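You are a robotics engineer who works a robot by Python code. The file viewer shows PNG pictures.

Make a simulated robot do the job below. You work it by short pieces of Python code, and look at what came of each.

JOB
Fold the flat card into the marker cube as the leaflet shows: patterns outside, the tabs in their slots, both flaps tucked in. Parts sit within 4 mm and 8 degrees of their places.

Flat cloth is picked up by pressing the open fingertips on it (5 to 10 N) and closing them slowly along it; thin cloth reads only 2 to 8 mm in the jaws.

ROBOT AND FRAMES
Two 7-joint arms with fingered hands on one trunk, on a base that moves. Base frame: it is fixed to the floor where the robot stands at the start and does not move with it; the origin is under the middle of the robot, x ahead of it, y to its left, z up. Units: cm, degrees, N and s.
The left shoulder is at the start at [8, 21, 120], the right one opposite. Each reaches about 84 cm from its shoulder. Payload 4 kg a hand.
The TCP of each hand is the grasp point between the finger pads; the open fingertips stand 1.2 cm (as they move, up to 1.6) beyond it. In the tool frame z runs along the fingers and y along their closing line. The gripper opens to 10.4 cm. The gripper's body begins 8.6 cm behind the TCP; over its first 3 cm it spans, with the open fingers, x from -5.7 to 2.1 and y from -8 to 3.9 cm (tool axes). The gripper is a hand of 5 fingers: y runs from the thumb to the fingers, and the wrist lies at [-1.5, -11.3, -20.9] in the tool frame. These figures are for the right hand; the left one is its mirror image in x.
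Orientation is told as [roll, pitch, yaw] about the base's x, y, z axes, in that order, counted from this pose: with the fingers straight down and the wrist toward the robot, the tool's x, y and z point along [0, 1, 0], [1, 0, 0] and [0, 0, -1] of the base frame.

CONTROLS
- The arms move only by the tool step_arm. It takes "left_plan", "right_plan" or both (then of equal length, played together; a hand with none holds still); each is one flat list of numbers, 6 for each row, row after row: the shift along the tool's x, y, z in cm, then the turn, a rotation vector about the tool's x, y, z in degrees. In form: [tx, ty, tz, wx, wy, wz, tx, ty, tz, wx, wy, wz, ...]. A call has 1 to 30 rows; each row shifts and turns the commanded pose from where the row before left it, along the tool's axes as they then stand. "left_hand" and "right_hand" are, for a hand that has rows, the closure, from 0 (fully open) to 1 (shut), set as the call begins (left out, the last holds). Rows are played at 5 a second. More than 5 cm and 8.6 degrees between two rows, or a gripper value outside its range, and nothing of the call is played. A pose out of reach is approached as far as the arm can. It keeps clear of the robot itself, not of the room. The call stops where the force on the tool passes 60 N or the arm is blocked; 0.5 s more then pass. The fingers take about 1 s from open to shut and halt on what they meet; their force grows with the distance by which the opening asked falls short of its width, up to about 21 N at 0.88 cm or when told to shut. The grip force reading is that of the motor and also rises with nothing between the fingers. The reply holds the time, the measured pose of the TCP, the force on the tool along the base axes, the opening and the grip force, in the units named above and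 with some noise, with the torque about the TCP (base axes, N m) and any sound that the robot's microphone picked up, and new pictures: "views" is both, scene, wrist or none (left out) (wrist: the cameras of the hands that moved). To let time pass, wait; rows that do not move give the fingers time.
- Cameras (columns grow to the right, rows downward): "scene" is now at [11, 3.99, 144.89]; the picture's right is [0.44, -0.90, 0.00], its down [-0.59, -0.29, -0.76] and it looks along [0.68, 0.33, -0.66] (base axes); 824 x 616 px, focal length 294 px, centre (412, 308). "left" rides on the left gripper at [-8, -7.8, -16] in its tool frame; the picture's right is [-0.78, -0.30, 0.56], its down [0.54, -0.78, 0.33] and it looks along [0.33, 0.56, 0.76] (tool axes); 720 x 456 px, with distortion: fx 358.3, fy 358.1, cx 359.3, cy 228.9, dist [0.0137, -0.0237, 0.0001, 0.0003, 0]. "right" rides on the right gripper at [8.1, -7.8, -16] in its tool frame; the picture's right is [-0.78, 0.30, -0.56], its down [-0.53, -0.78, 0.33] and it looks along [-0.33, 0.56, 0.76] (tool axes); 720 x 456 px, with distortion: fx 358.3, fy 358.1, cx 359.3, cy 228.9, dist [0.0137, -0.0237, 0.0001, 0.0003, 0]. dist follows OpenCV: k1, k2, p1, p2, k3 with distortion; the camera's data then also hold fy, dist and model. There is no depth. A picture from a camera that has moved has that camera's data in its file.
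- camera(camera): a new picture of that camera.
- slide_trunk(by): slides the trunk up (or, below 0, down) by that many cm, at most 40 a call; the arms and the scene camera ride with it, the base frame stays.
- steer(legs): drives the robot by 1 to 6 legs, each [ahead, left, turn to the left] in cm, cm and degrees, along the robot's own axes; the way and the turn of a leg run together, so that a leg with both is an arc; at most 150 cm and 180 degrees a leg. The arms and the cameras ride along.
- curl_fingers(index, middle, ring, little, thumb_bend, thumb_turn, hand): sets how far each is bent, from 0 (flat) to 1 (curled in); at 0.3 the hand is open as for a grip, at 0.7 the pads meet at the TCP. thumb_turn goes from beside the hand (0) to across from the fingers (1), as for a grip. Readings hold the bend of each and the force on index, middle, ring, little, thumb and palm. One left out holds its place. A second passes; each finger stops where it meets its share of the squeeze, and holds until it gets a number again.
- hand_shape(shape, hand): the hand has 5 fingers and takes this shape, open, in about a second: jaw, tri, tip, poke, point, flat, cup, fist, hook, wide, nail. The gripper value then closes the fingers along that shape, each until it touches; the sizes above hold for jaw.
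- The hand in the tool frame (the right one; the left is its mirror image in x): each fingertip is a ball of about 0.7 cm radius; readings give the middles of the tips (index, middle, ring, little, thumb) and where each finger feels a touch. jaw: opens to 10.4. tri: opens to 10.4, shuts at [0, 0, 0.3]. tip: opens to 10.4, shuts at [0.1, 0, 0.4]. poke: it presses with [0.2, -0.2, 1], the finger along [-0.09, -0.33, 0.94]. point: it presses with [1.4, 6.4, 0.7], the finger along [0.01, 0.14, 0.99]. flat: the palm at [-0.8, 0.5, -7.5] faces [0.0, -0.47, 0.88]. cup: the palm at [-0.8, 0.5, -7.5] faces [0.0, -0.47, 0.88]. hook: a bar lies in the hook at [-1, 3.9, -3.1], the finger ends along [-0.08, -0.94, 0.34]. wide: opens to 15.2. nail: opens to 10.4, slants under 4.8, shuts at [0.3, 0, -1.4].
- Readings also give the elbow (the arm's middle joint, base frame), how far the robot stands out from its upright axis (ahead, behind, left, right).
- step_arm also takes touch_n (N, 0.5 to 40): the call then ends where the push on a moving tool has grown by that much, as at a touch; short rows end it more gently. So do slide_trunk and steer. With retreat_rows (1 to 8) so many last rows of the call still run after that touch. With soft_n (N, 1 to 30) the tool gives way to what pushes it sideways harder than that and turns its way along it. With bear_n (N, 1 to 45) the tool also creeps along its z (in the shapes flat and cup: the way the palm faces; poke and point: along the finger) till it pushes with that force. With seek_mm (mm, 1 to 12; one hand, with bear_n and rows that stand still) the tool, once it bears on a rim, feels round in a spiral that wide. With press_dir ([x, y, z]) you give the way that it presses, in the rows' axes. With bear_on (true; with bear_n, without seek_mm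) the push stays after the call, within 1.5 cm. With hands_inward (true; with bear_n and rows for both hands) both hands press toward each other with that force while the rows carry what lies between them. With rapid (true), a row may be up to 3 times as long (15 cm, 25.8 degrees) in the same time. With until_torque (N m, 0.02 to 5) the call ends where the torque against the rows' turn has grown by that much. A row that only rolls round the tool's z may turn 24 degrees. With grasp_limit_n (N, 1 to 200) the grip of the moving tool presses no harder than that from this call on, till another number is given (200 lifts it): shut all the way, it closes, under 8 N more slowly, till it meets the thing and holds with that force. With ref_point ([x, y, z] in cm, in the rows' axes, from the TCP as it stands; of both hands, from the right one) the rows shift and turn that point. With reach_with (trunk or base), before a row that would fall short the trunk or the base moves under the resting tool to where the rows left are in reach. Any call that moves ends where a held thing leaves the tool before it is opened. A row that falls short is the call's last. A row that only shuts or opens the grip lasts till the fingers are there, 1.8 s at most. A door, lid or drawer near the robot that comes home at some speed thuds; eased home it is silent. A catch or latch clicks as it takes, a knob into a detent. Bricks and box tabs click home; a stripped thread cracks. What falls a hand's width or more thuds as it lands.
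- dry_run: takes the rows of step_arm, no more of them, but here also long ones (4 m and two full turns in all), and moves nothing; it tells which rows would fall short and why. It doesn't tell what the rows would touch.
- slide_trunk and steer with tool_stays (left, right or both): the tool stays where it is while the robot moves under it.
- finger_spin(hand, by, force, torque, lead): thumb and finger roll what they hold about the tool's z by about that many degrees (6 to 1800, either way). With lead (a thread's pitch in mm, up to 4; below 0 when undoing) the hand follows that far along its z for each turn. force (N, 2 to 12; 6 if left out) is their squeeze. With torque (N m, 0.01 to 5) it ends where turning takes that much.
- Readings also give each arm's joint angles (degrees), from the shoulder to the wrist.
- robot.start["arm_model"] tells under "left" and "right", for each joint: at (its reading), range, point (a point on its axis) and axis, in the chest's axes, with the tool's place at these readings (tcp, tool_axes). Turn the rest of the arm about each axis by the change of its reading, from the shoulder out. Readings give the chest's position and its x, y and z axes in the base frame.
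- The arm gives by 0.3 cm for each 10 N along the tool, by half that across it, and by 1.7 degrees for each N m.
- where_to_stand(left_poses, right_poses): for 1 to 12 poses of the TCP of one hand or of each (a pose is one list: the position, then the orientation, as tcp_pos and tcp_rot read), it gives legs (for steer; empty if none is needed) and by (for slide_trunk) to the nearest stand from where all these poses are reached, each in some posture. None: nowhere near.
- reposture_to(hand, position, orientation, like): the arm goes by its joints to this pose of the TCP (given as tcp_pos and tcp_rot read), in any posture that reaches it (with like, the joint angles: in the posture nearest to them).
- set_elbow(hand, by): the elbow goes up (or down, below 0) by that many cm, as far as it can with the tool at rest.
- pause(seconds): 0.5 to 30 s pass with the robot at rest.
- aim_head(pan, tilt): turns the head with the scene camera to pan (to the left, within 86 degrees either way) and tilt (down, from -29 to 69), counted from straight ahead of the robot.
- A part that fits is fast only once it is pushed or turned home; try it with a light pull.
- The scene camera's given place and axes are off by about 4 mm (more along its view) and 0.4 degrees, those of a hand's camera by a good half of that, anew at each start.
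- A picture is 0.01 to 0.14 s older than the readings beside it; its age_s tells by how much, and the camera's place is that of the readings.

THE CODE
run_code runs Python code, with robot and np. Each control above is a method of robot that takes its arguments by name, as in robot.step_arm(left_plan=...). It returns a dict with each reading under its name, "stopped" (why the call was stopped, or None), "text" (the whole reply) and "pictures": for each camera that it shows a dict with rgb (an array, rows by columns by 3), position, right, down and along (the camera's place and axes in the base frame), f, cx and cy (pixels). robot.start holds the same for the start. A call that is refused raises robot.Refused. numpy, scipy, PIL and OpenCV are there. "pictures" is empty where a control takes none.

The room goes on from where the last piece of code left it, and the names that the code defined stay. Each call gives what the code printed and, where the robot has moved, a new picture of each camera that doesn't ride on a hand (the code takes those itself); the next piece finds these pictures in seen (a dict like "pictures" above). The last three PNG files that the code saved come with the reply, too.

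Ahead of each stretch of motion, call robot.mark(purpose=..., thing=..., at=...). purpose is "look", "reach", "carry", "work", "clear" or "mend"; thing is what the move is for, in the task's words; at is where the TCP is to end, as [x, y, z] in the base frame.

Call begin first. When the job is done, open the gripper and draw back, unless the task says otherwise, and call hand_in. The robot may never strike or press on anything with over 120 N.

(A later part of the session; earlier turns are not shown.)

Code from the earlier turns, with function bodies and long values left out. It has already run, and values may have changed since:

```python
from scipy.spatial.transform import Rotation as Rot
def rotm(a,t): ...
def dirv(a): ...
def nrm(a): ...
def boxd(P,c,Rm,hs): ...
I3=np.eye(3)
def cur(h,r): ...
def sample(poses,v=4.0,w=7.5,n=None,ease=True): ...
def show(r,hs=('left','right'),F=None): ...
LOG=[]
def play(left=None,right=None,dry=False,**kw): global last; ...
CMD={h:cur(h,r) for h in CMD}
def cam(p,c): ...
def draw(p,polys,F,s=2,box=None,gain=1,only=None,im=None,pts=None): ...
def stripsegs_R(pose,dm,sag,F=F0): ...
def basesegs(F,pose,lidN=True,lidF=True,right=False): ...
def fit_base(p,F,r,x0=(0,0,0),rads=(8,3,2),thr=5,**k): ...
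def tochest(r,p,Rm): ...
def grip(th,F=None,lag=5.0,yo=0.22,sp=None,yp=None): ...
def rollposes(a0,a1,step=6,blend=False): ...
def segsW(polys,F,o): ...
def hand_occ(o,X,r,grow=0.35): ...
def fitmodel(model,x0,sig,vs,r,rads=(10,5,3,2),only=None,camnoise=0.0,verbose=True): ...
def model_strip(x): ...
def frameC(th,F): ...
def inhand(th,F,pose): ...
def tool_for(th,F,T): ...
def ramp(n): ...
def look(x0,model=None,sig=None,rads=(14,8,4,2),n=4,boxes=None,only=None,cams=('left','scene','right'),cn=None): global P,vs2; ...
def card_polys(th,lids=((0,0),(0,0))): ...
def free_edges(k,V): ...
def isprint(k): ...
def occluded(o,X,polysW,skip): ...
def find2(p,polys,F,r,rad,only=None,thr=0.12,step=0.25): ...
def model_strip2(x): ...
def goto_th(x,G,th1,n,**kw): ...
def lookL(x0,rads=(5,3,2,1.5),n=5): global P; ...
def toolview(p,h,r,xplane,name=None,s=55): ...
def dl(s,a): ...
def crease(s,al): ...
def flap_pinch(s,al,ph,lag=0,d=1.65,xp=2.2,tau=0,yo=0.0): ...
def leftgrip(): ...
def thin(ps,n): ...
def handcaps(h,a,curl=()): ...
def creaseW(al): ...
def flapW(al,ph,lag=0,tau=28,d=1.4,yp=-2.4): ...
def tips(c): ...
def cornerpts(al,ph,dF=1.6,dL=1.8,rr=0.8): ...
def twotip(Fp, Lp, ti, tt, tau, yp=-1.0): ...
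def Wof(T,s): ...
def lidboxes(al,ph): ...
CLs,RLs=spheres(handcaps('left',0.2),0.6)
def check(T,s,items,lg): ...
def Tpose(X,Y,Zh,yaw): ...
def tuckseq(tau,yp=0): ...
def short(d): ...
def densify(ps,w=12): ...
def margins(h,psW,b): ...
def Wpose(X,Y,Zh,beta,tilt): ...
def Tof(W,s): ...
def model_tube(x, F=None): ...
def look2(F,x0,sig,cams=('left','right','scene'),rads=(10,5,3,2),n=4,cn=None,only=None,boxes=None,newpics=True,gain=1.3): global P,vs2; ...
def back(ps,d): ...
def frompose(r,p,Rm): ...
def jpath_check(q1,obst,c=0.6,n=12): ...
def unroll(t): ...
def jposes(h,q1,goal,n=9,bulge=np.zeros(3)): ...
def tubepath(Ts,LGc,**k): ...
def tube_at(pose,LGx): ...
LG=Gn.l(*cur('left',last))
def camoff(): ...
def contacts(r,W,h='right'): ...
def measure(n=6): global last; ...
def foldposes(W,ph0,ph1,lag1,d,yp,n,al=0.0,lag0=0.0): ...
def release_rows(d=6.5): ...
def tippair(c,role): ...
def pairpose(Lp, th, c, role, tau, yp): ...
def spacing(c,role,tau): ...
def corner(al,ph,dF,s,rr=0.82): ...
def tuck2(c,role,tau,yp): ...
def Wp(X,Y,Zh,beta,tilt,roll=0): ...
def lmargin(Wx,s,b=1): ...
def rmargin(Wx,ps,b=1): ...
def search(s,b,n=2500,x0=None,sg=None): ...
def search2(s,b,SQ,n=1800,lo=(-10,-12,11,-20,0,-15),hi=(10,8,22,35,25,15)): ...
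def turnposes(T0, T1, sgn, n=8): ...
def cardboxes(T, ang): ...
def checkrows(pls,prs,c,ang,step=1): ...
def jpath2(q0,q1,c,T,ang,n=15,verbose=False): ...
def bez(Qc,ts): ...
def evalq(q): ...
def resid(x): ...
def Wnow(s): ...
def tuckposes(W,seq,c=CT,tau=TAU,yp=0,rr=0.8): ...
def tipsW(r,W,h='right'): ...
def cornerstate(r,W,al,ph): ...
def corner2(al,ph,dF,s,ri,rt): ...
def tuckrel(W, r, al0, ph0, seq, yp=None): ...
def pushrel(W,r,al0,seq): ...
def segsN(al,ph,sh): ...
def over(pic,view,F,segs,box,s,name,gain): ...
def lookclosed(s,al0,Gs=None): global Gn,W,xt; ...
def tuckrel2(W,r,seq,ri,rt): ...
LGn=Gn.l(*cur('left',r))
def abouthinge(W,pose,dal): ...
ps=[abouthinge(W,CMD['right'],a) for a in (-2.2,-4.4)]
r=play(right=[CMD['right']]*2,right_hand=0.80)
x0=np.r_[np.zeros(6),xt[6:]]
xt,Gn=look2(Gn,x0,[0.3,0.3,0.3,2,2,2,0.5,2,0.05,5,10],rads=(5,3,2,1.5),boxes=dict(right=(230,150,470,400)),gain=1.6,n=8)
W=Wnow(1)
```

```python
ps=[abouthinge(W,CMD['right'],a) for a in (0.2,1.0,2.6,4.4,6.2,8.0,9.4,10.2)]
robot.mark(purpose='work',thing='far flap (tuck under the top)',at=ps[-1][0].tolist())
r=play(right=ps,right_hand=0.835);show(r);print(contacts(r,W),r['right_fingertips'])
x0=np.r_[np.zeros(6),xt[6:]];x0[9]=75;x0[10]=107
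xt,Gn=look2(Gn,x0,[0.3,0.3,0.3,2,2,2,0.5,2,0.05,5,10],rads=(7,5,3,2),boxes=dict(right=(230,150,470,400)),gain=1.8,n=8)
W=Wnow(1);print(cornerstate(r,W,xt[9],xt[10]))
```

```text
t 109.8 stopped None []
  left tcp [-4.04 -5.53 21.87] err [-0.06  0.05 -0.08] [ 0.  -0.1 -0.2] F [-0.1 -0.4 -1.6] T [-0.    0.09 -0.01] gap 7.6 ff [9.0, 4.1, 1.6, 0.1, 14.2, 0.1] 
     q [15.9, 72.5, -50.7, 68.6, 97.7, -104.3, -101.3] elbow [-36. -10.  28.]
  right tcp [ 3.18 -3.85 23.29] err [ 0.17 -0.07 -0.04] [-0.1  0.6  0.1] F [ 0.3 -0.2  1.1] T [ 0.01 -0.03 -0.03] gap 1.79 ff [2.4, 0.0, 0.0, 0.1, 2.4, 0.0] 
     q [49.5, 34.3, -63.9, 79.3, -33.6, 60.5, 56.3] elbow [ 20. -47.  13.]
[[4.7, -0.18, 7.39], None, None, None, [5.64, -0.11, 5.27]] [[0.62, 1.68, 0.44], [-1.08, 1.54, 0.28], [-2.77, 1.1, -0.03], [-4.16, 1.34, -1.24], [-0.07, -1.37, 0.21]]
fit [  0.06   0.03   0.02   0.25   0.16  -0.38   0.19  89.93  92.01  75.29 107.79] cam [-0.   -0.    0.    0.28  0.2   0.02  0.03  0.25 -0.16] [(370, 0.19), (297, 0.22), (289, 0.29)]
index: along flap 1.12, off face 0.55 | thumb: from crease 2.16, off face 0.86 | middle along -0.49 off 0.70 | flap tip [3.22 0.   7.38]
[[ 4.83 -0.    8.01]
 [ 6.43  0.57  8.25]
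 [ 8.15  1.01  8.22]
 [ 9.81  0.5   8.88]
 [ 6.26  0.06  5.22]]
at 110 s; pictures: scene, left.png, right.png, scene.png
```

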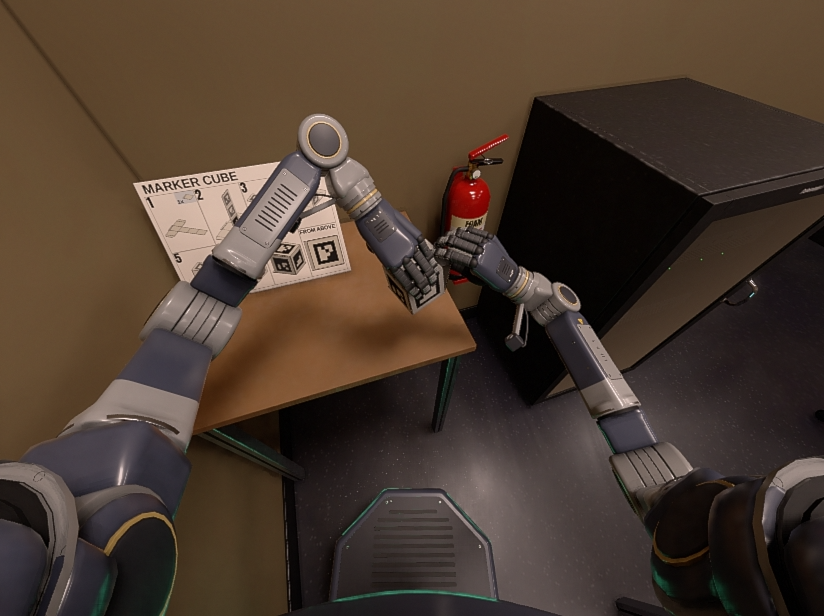

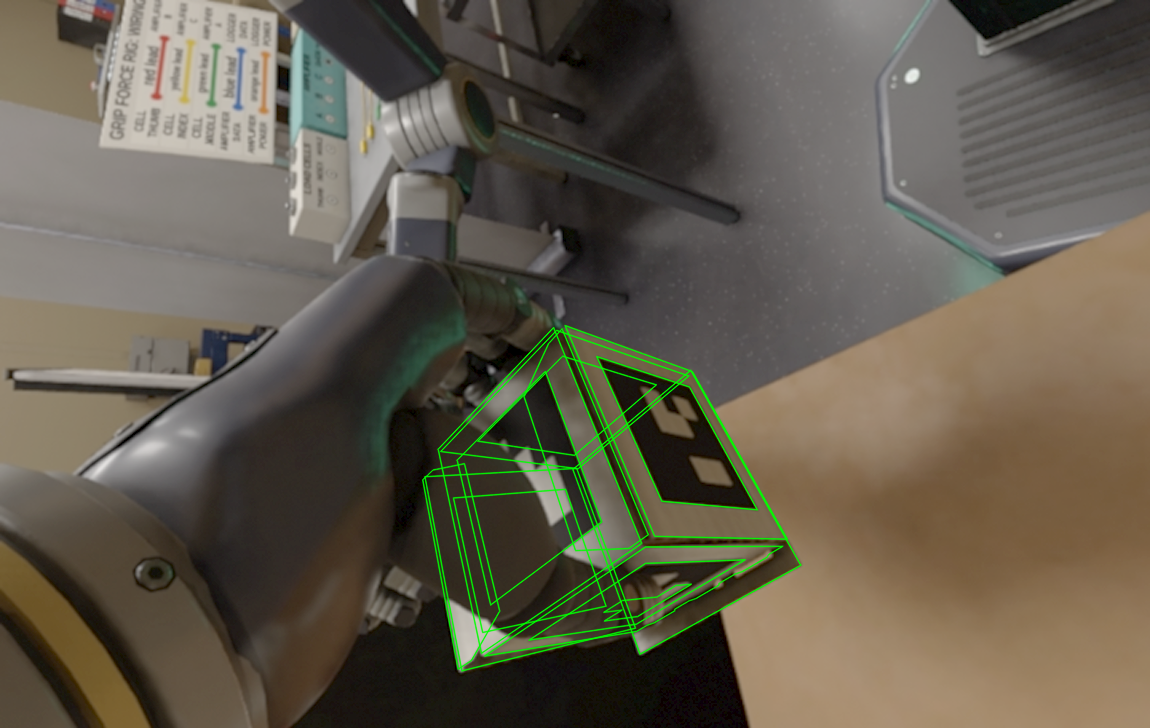

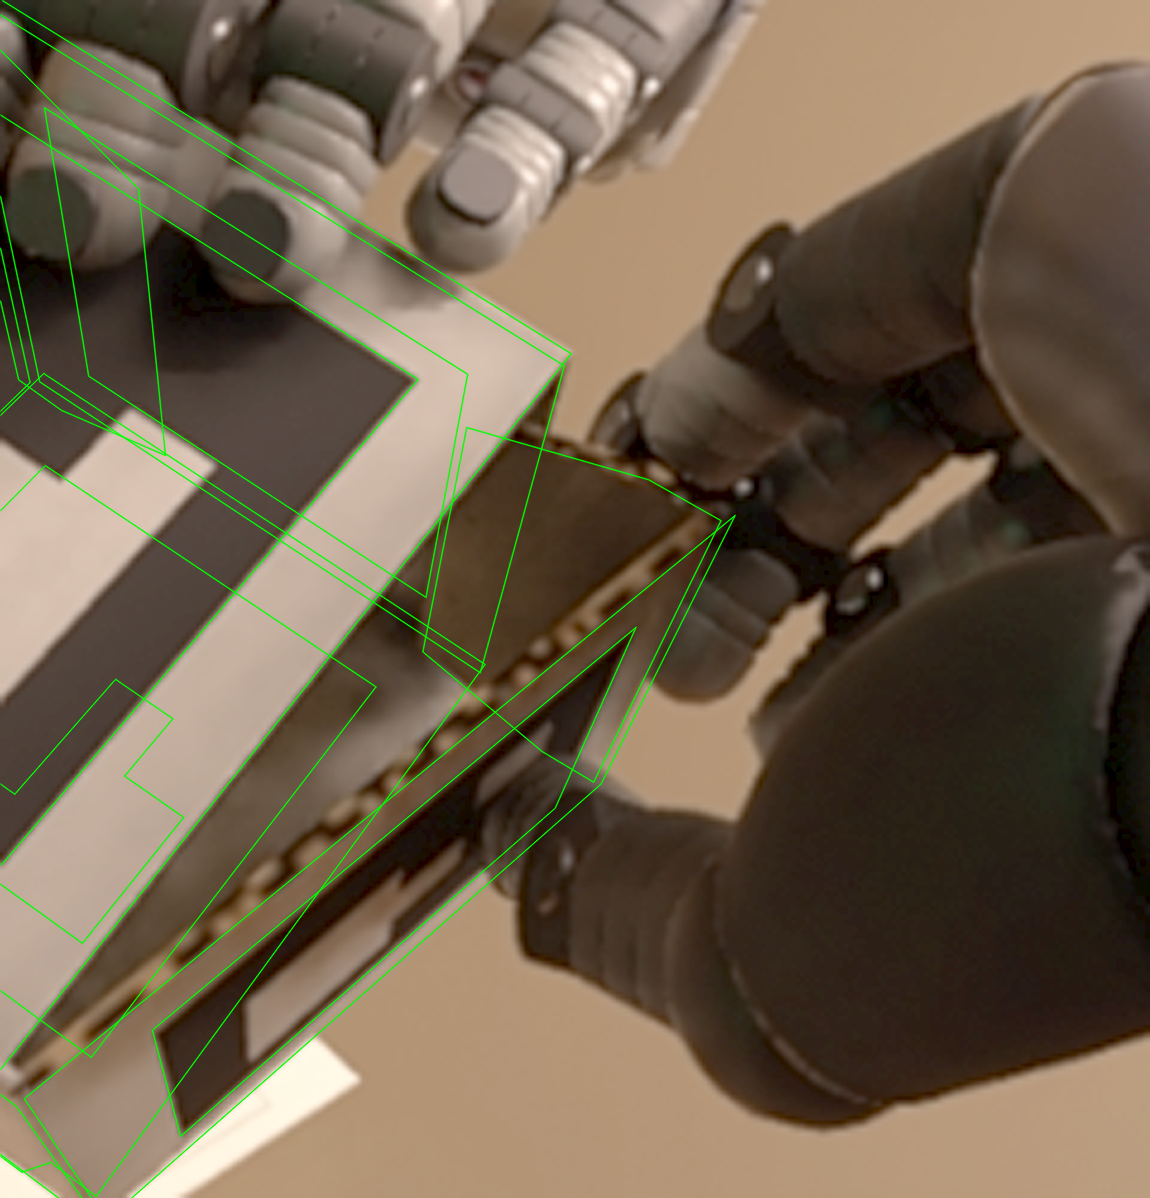

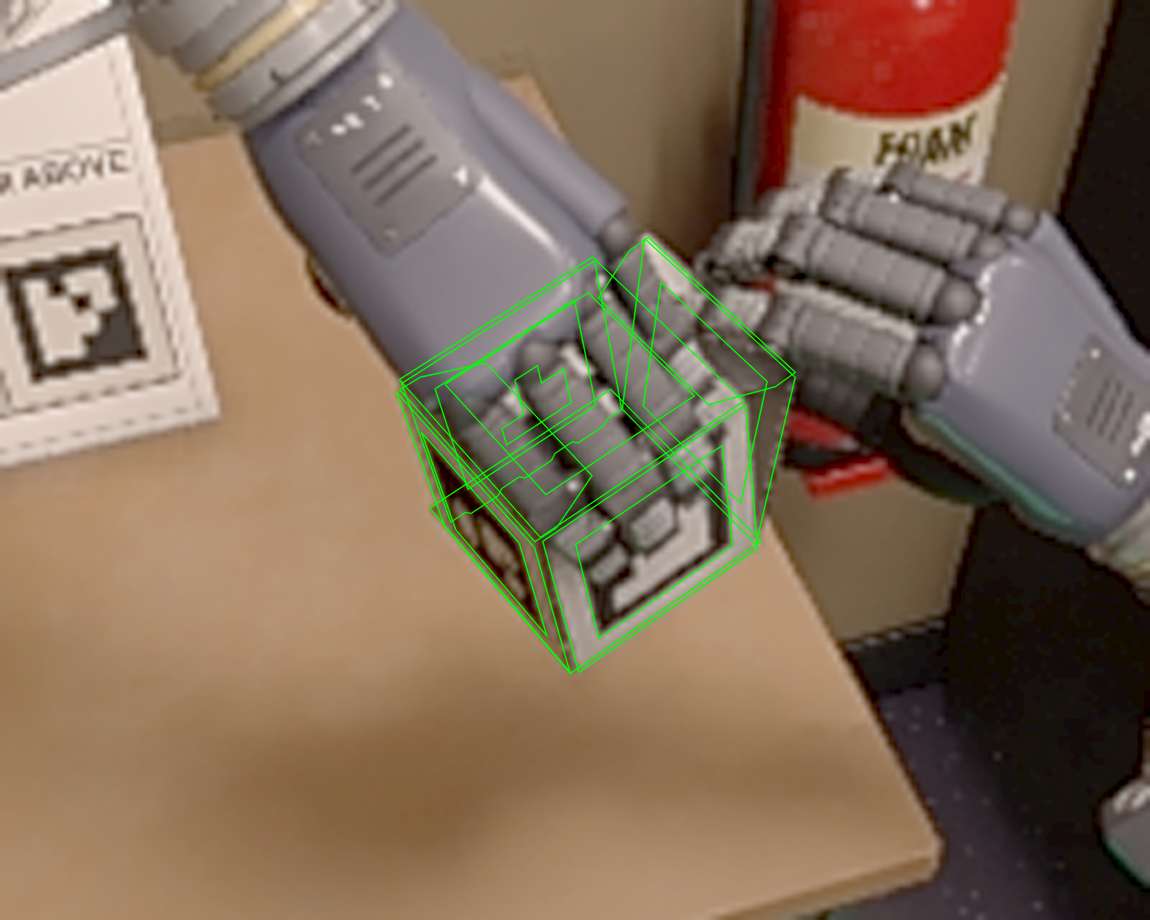

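```python
def pushrel2(W,r,al0,seq):
    T=tipsW(r,W);l=T[4]-creaseW(al0);rt=-l@nrm(al0);v=T[0]-T[4];s=np.hypot(v[0],v[2]);th0=np.degrees(np.arctan2(v[2],v[0]))
    L0=T[4]*[1,0,1];pc,Rc=W.l(*CMD['right']);piv=pc+Rc@np.array(r['right_fingertips'][4]);out=[];print('start',L0,round(th0,1))
    for al,dL,th,dx,dy in seq:
        L1=creaseW(al)-dL*dirv(al)-rt*nrm(al)+np.array([dx,dy,0]);Rr=rotm([0,-1,0],np.radians(th-th0))
        out.append(W.w(piv+L1-L0+Rr@(pc-piv),Rr@Rc));print(al,'thumb',L1.round(2),'index',(L1+s*dirv(th)).round(2))
    return out
kp=pushrel2(W,r,xt[9],[(76,1.7,113,0,0),(79.5,1.35,107,0,0),(84,1.3,102,0,0.1),(90,1.3,98,0,0.3),(90,1.3,98,-0.5,0.3)])
ck=check(Gn,1,[(Wof(Gn,1).l(*q),0.83,al,90) for q,al in zip(kp[:4],(76,79.5,84,90))],Gn.l(*cur('left',r)));print(ck.round(1))
ps=sample([CMD['right']]+kp,v=0.4,w=3.2);print(len(ps))
if ck[:,0].min()>0.8:
    robot.mark(purpose='work',thing='far lid (push home)',at=ps[-1][0].tolist())
    r=play(right=ps+[ps[-1]],touch_n=9);show(r);print(contacts(r,W),'heard' in r['text'])
    LGn=Gn.l(*cur('left',LOG[-2]))
    lookclosed(1,88)
```

```text
start [6.26 0.   5.22] 117.1
76 thumb [6.31 0.   5.69] index [5.08 0.   8.58]
79.5 thumb [6.02 0.   6.17] index [5.1  0.   9.16]
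84 thumb [5.53 0.1  6.35] index [4.88 0.1  9.42]
90 thumb [4.86 0.3  6.48] index [4.42 0.3  9.58]
90 thumb [4.36 0.3  6.48] index [3.92 0.3  9.58]
[[ 2.5 14.6  0.4  0.9  0.9]
 [ 2.7 13.5  0.7  0.7  1.4]
 [ 2.7 12.2  0.7  0.5  1.6]
 [ 2.4 11.  -0.   0.3  1.8]]
10
t 111.5 stopped stopped in row 6 (right hand): the held thing left the tool; the commanded pose is now the measured one []
  left tcp [-4.01 -5.52 21.91] err [-0.03  0.06 -0.04] [-0.  -0.2  0. ] F [-0.3  0.7 -0.1] T [ 0.   -0.03  0.01] gap 7.58 ff [8.9, 3.7, 2.0, 1.0, 15.2, 0.1] 
     q [15.9, 72.4, -50.6, 68.7, 97.7, -104.2, -101.3] elbow [-36. -10.  28.]
  right tcp [ 3.03 -4.04 24.36] err [0. 0. 0.] [0. 0. 0.] F [-0.6  0.2  0.6] T [-0.01 -0.02  0.03] gap 1.83 ff [0.0, 0.0, 0.0, 0.1, 0.1, 0.0] 
     q [49.2, 30.6, -63.0, 80.3, -29.8, 58.3, 59.2] elbow [ 18. -48.  11.]
[] False
fit [ 0.12  0.12  0.19  2.72 -0.38  0.2   0.02 89.86 92.01 92.35 92.  ] cam [ 0.   -0.   -0.   -0.06  0.09  0.04  0.07  0.17 -0.33] [(350, 0.22), (205, 0.24), (281, 0.34)]
at 112 s; pictures: scene, left.png, right.png, scene.png
```

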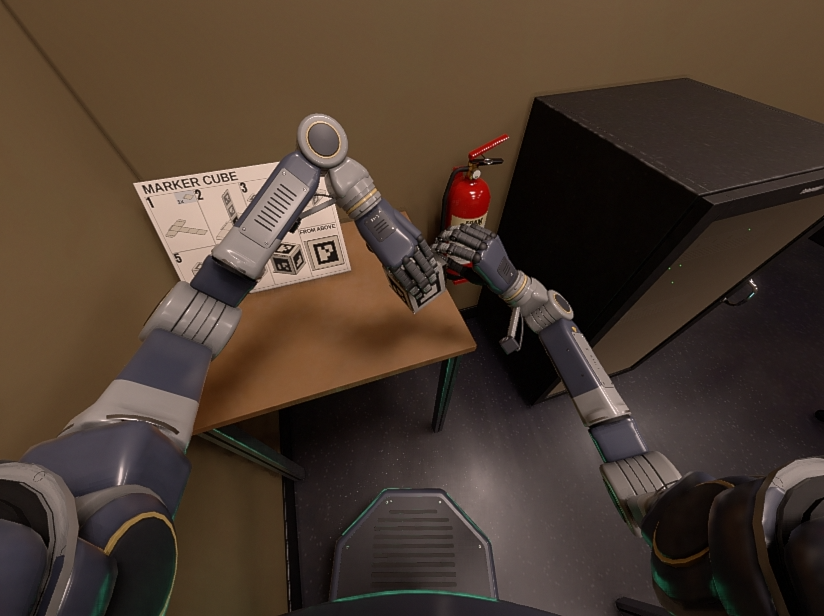

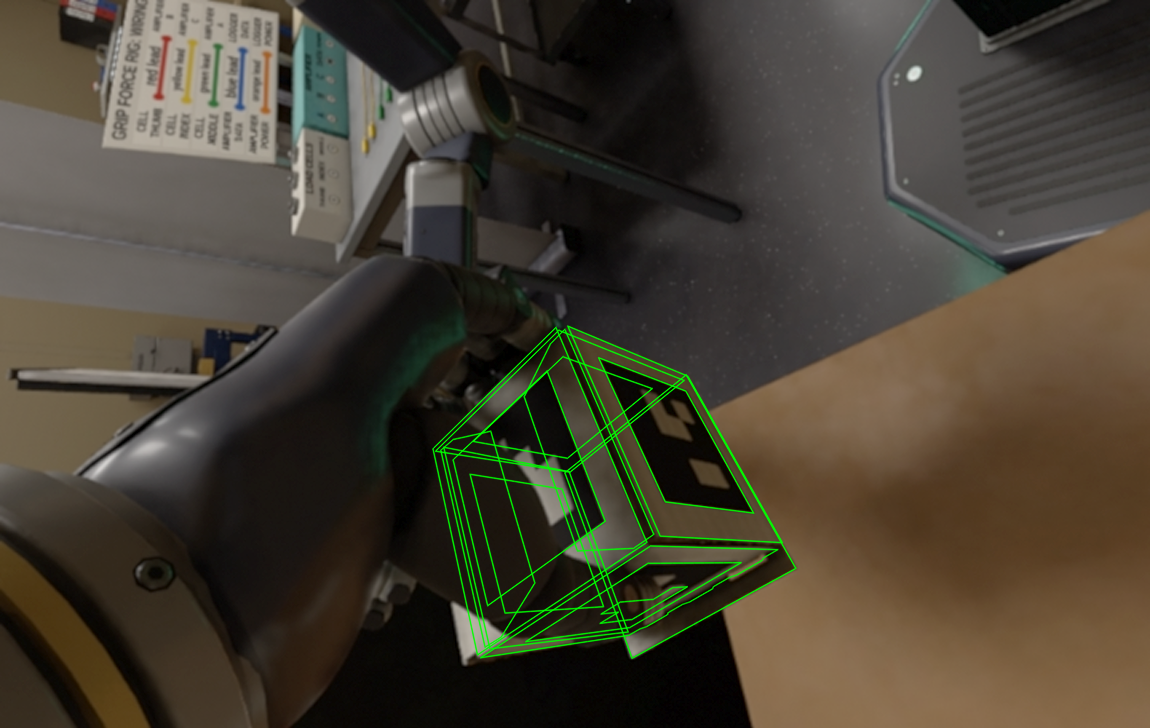

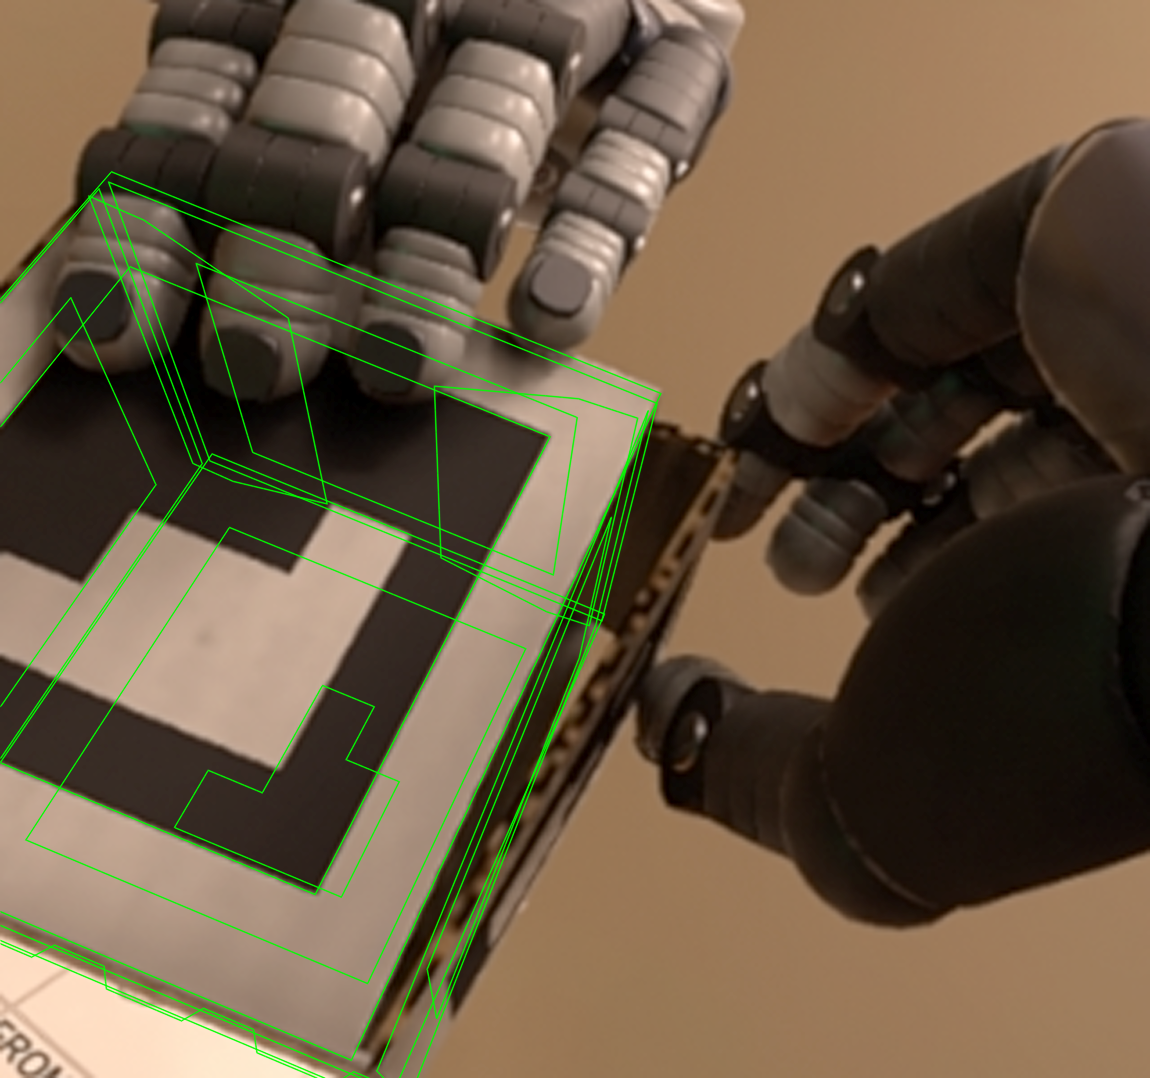

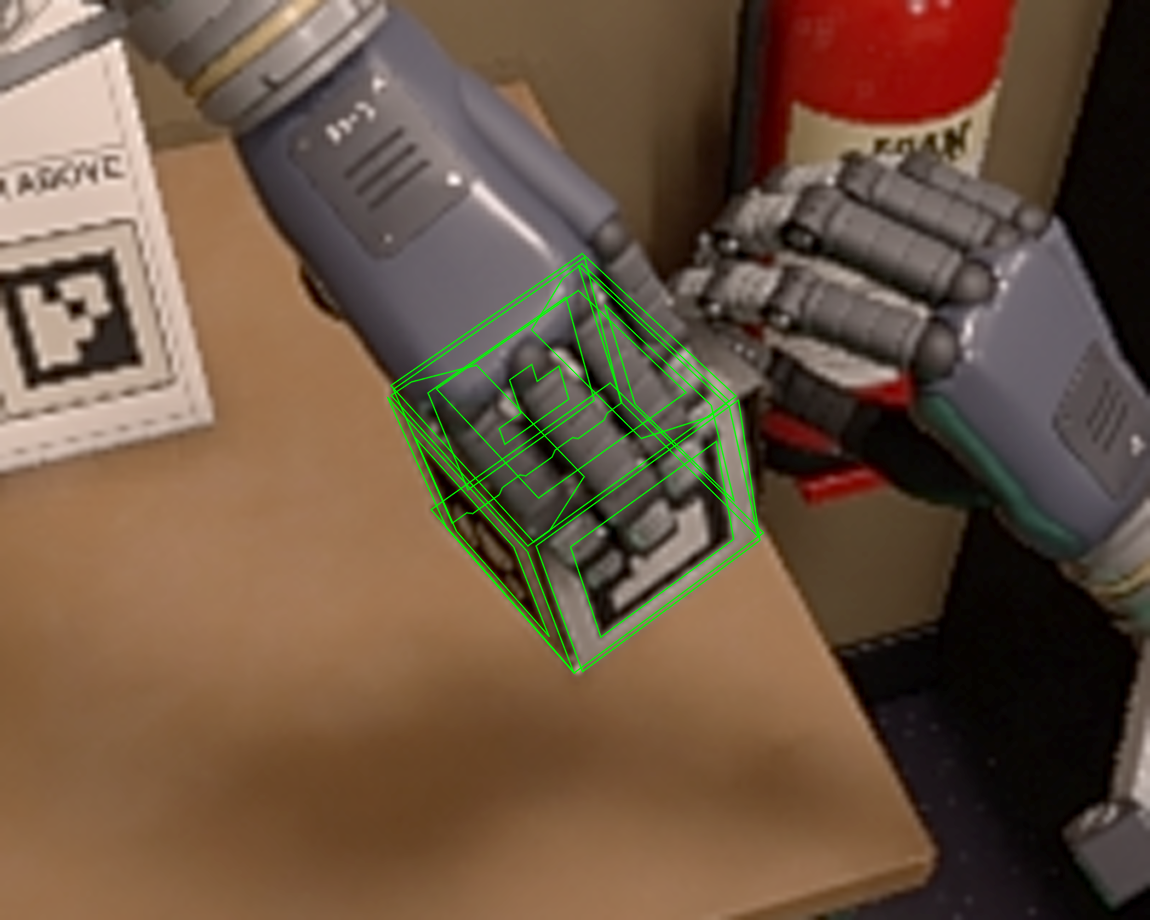

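```python
x0=np.r_[np.zeros(6),xt[6:]];x0[9]=82;x0[10]=95
xt,Gn=look2(Gn,x0,[0.3,0.3,0.3,2,2,2,0.5,2,0.05,4,0.05],rads=(5,3,2),boxes=dict(right=(230,150,470,400)),gain=1.8,n=8)
W=Wnow(1);print(cornerstate(r,W,xt[9],xt[10]));LGn=Gn.l(*cur('left',r))
T=tipsW(r,W);L0=T[4];pc,Rc=CMD['right']
tgt=np.array([4.86-0.5,L0[1]+0.25,6.45]);dv=W.A@(tgt-L0);print(L0,tgt)
k=int(np.ceil(np.linalg.norm(dv)/0.35))
ps=[(pc+dv*t,Rc) for t in np.linspace(0,1,k+1)[1:]]
if 79<xt[9]<86 and np.linalg.norm(dv)<2.2:
    robot.mark(purpose='work',thing='far lid (push home)',at=ps[-1][0].tolist())
    r=play(right=ps+[ps[-1]]*2,touch_n=9);show(r);print(contacts(r,W),'heard' in r['text'])
    x0=np.r_[np.zeros(6),xt[6:]];x0[9]=88;x0[10]=92
    xt,Gn=look2(tube_at(cur('left',r),LGn),x0,[0.3,0.3,0.3,2,2,2,0.5,2,0.05,4,0.05],rads=(10,5,3,2),boxes=dict(right=(150,130,470,430)),gain=1.6,n=8)
    W=Wnow(1);print(cornerstate(r,W,xt[9],xt[10]))
```

```text
fit [ 0.01  0.   -0.   -0.01  0.11 -0.09  0.07 89.9  92.01 84.29 95.  ] cam [ 0.   -0.   -0.   -0.05  0.11  0.03 -0.21  0.17  0.03] [(350, 0.2), (221, 0.26), (281, 0.29)]
index: along flap -0.28, off face 1.04 | thumb: from crease 2.09, off face 1.18 | middle along -1.88 off 1.02 | flap tip [2.01 0.   7.78]
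[[ 5.07 -0.39  8.78]
 [ 6.67  0.19  8.74]
 [ 8.21  0.61  8.83]
 [10.22  0.13  9.07]
 [ 5.74 -0.23  5.54]]
[ 5.74 -0.23  5.54] [4.36 0.02 6.45]
t 113.3 stopped None []
  left tcp [-4.11 -5.42 22.06] err [-0.13  0.16  0.11] [ 0.  -0.4  0. ] F [-4.1 -1.5  0.3] T [-0.03 -0.06  0.01] gap 7.58 ff [8.8, 3.1, 1.9, 2.1, 15.5, 0.1] 
     q [16.1, 72.5, -50.5, 68.9, 97.8, -104.4, -101.2] elbow [-36. -10.  28.]
  right tcp [ 1.69 -4.04 24.83] err [ 0.22  0.22 -0.1 ] [-0.2 -0.1 -0. ] F [ 3.9  1.3 -0.5] T [ 0.03 -0.05 -0.03] gap 1.74 ff [0.0, 0.0, 0.0, 0.0, 3.5, 0.0] 
     q [49.0, 29.6, -63.8, 83.0, -30.8, 55.4, 59.4] elbow [ 18. -48.  11.]
[None, None, None, None, [4.19, 0.6, 5.98]] False
fit [ 0.03  0.01  0.02  3.16 -0.13  1.12  0.11 89.96 92.01 90.56 92.  ] cam [ 0.   -0.    0.    0.03  0.02  0.06 -0.15  0.14 -0.14] [(345, 0.18), (187, 0.25), (208, 0.2)]
index: along flap -0.50, off face 1.30 | thumb: from crease 1.99, off face 1.07 | middle along -2.10 off 1.09 | flap tip [1.17 0.   7.66]
[[ 4.37 -0.18  9.1 ]
 [ 5.97  0.38  8.96]
 [ 7.53  0.77  8.97]
 [ 9.54  0.24  9.08]
 [ 5.01 -0.04  5.8 ]]
at 113 s; pictures: scene, left.png, right.png, scene.png
```

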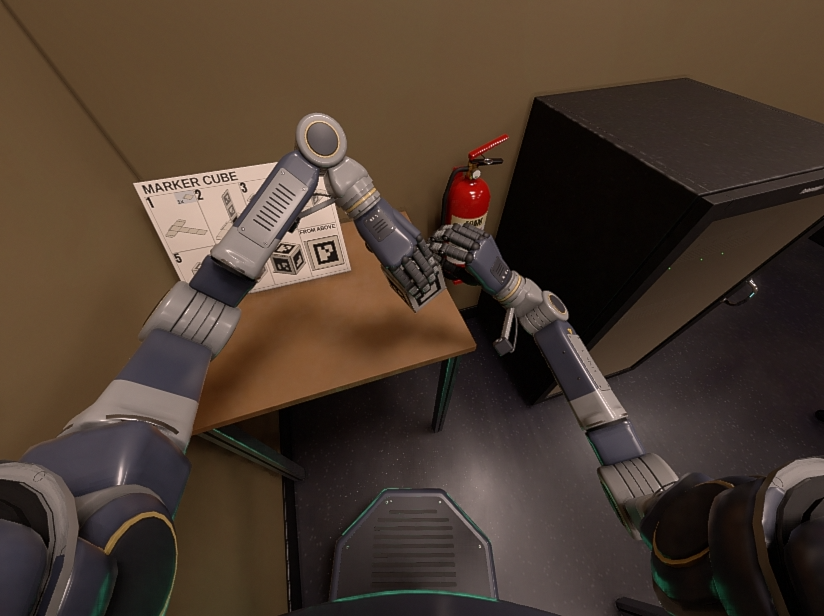

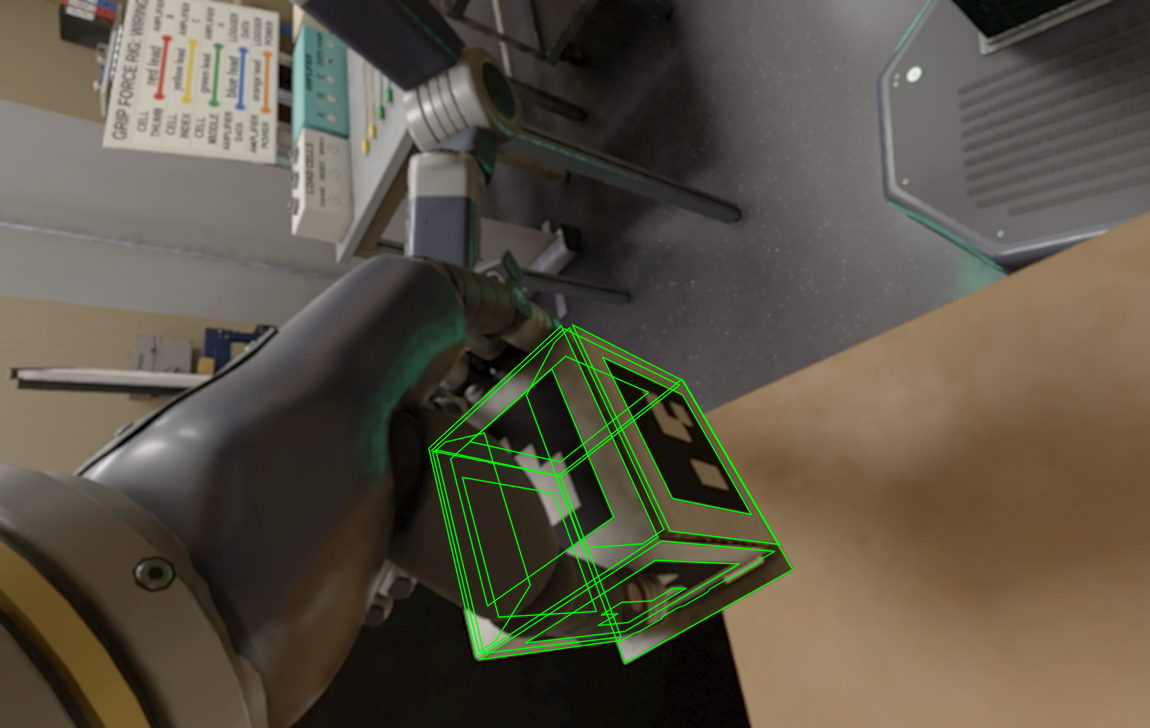

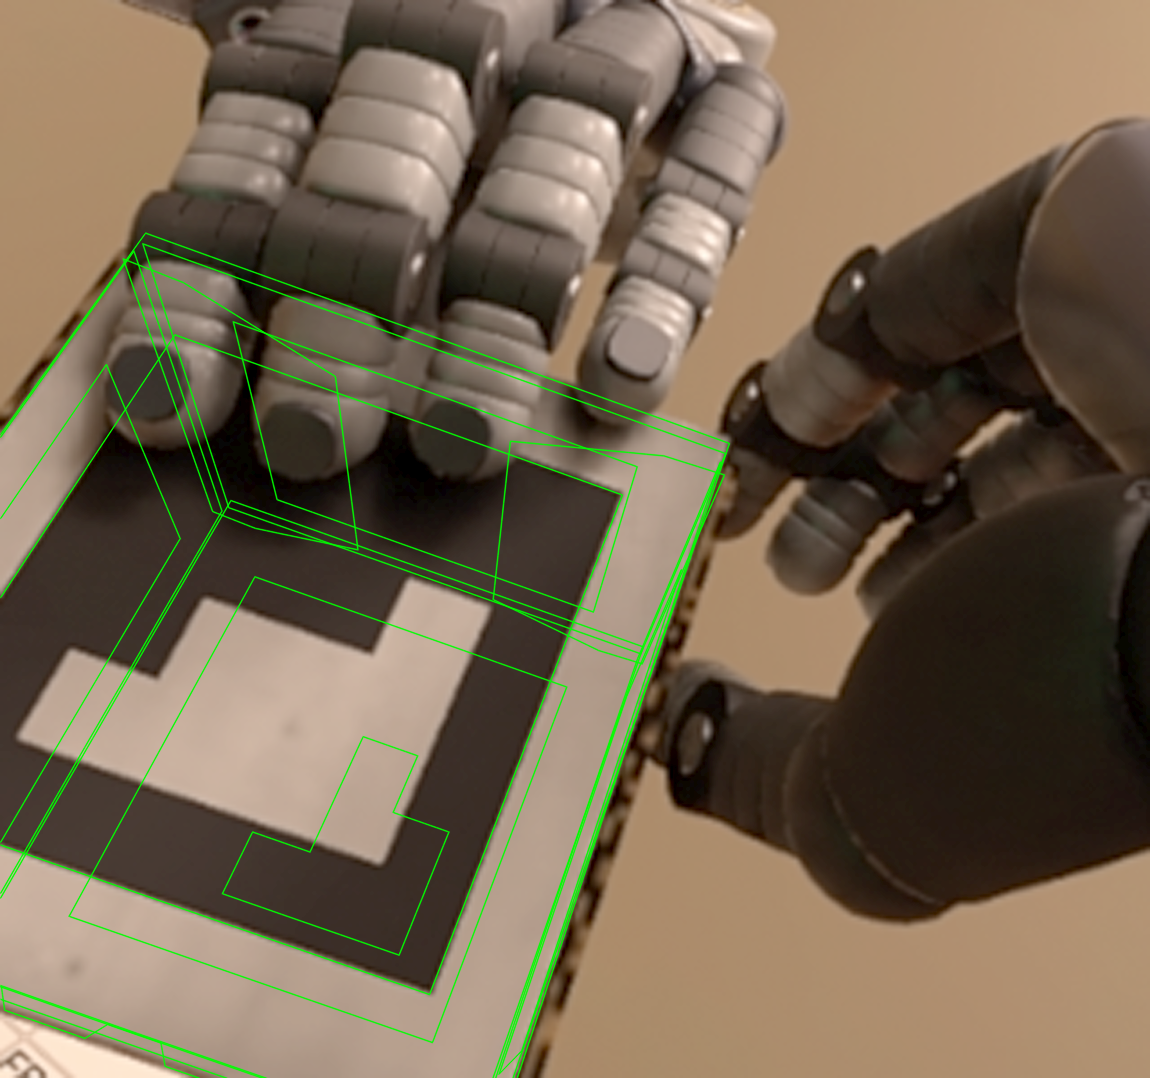

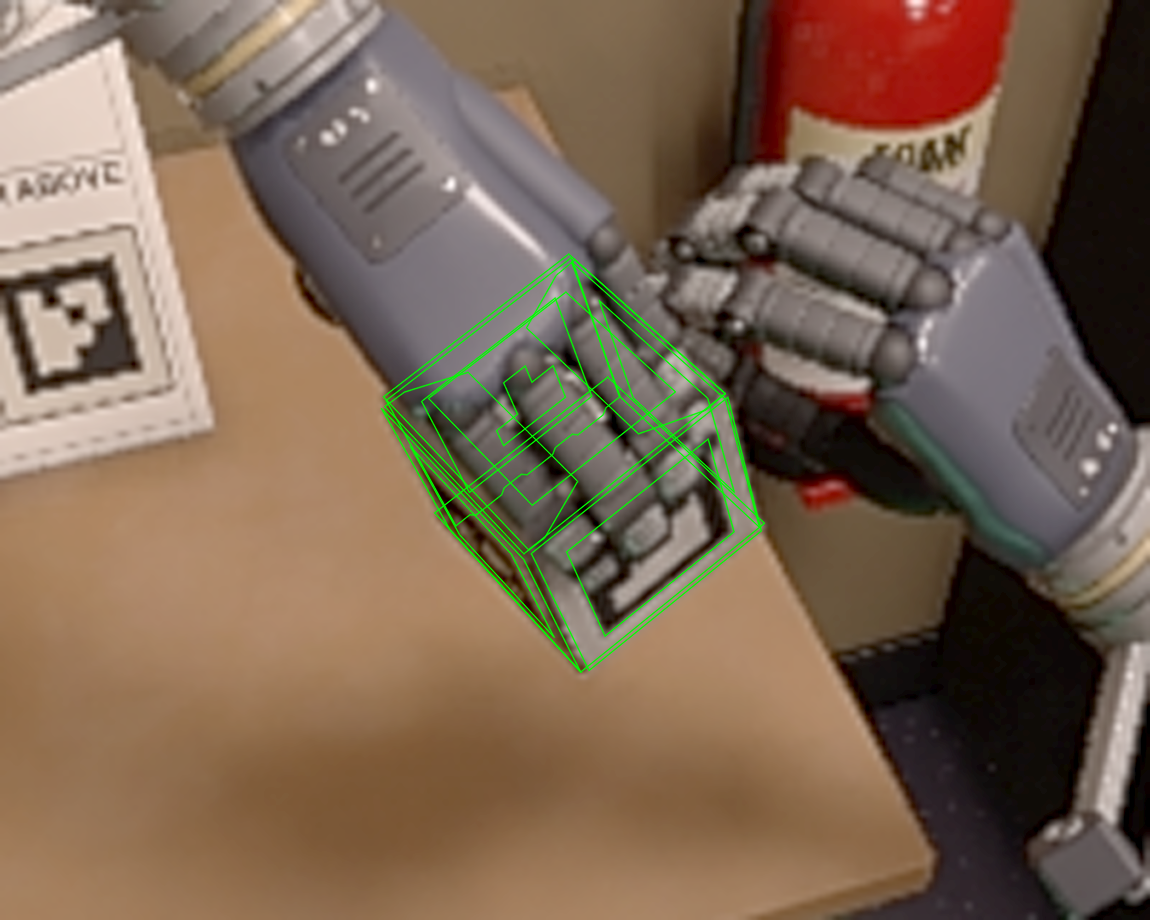

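```python
pc,Rc=CMD['right']
ps=[(pc+W.A@np.array(v),Rc) for v in ((0.5,-0.1,0),(1.5,-0.3,0),(3.2,-0.5,-0.2),(5.2,-0.8,-0.6),(6.4,-1.0,-0.9))]
robot.mark(purpose='clear',thing='far lid',at=ps[-1][0].tolist())
LGn=Gn.l(*cur('left',r))
r=play(right=ps);show(r);print('heard' in r['text'])
x0=np.r_[np.zeros(6),xt[6:]];x0[9]=89.5
xt,Gn=look2(tube_at(cur('left',r),LGn),x0,[0.3,0.3,0.3,2,2,2,0.5,2,0.05,4,0.05],rads=(10,5,3,2),boxes=dict(right=(0,100,420,456)),gain=1.4,n=8)
```

```text
t 115.0 stopped None []
  left tcp [-4.   -5.45 21.97] err [-0.02  0.13  0.02] [ 0.1 -0.4 -0.3] F [ 0.4 -0.1 -0.2] T [-0.02 -0.02  0.06] gap 7.55 ff [8.2, 3.3, 2.0, 1.6, 15.5, 0.1] 
     q [15.9, 72.6, -50.6, 68.7, 97.8, -104.3, -101.3] elbow [-36. -10.  28.]
  right tcp [ 7.87 -3.11 25.79] err [ 0.01  0.16 -0.1 ] [-0.1  0.1  0.2] F [ 0.2 -0.5 -0.1] T [-0.02 -0.02 -0.01] gap 1.72 ff [0.0, 0.1, 0.1, 0.1, 0.0, 0.0] 
     q [49.0, 36.8, -59.8, 74.7, -26.6, 62.5, 62.1] elbow [ 21. -47.  13.]
False
fit [ 0.01  0.17  0.03  0.06  0.36 -1.31  0.35 90.02 92.02 90.31 92.  ] cam [-0.   -0.    0.    0.17  0.01 -0.06 -0.03  0.13 -0.31] [(344, 0.21), (265, 0.14), (204, 0.18)]
at 115 s; pictures: scene, left.png, right.png, scene.png
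```

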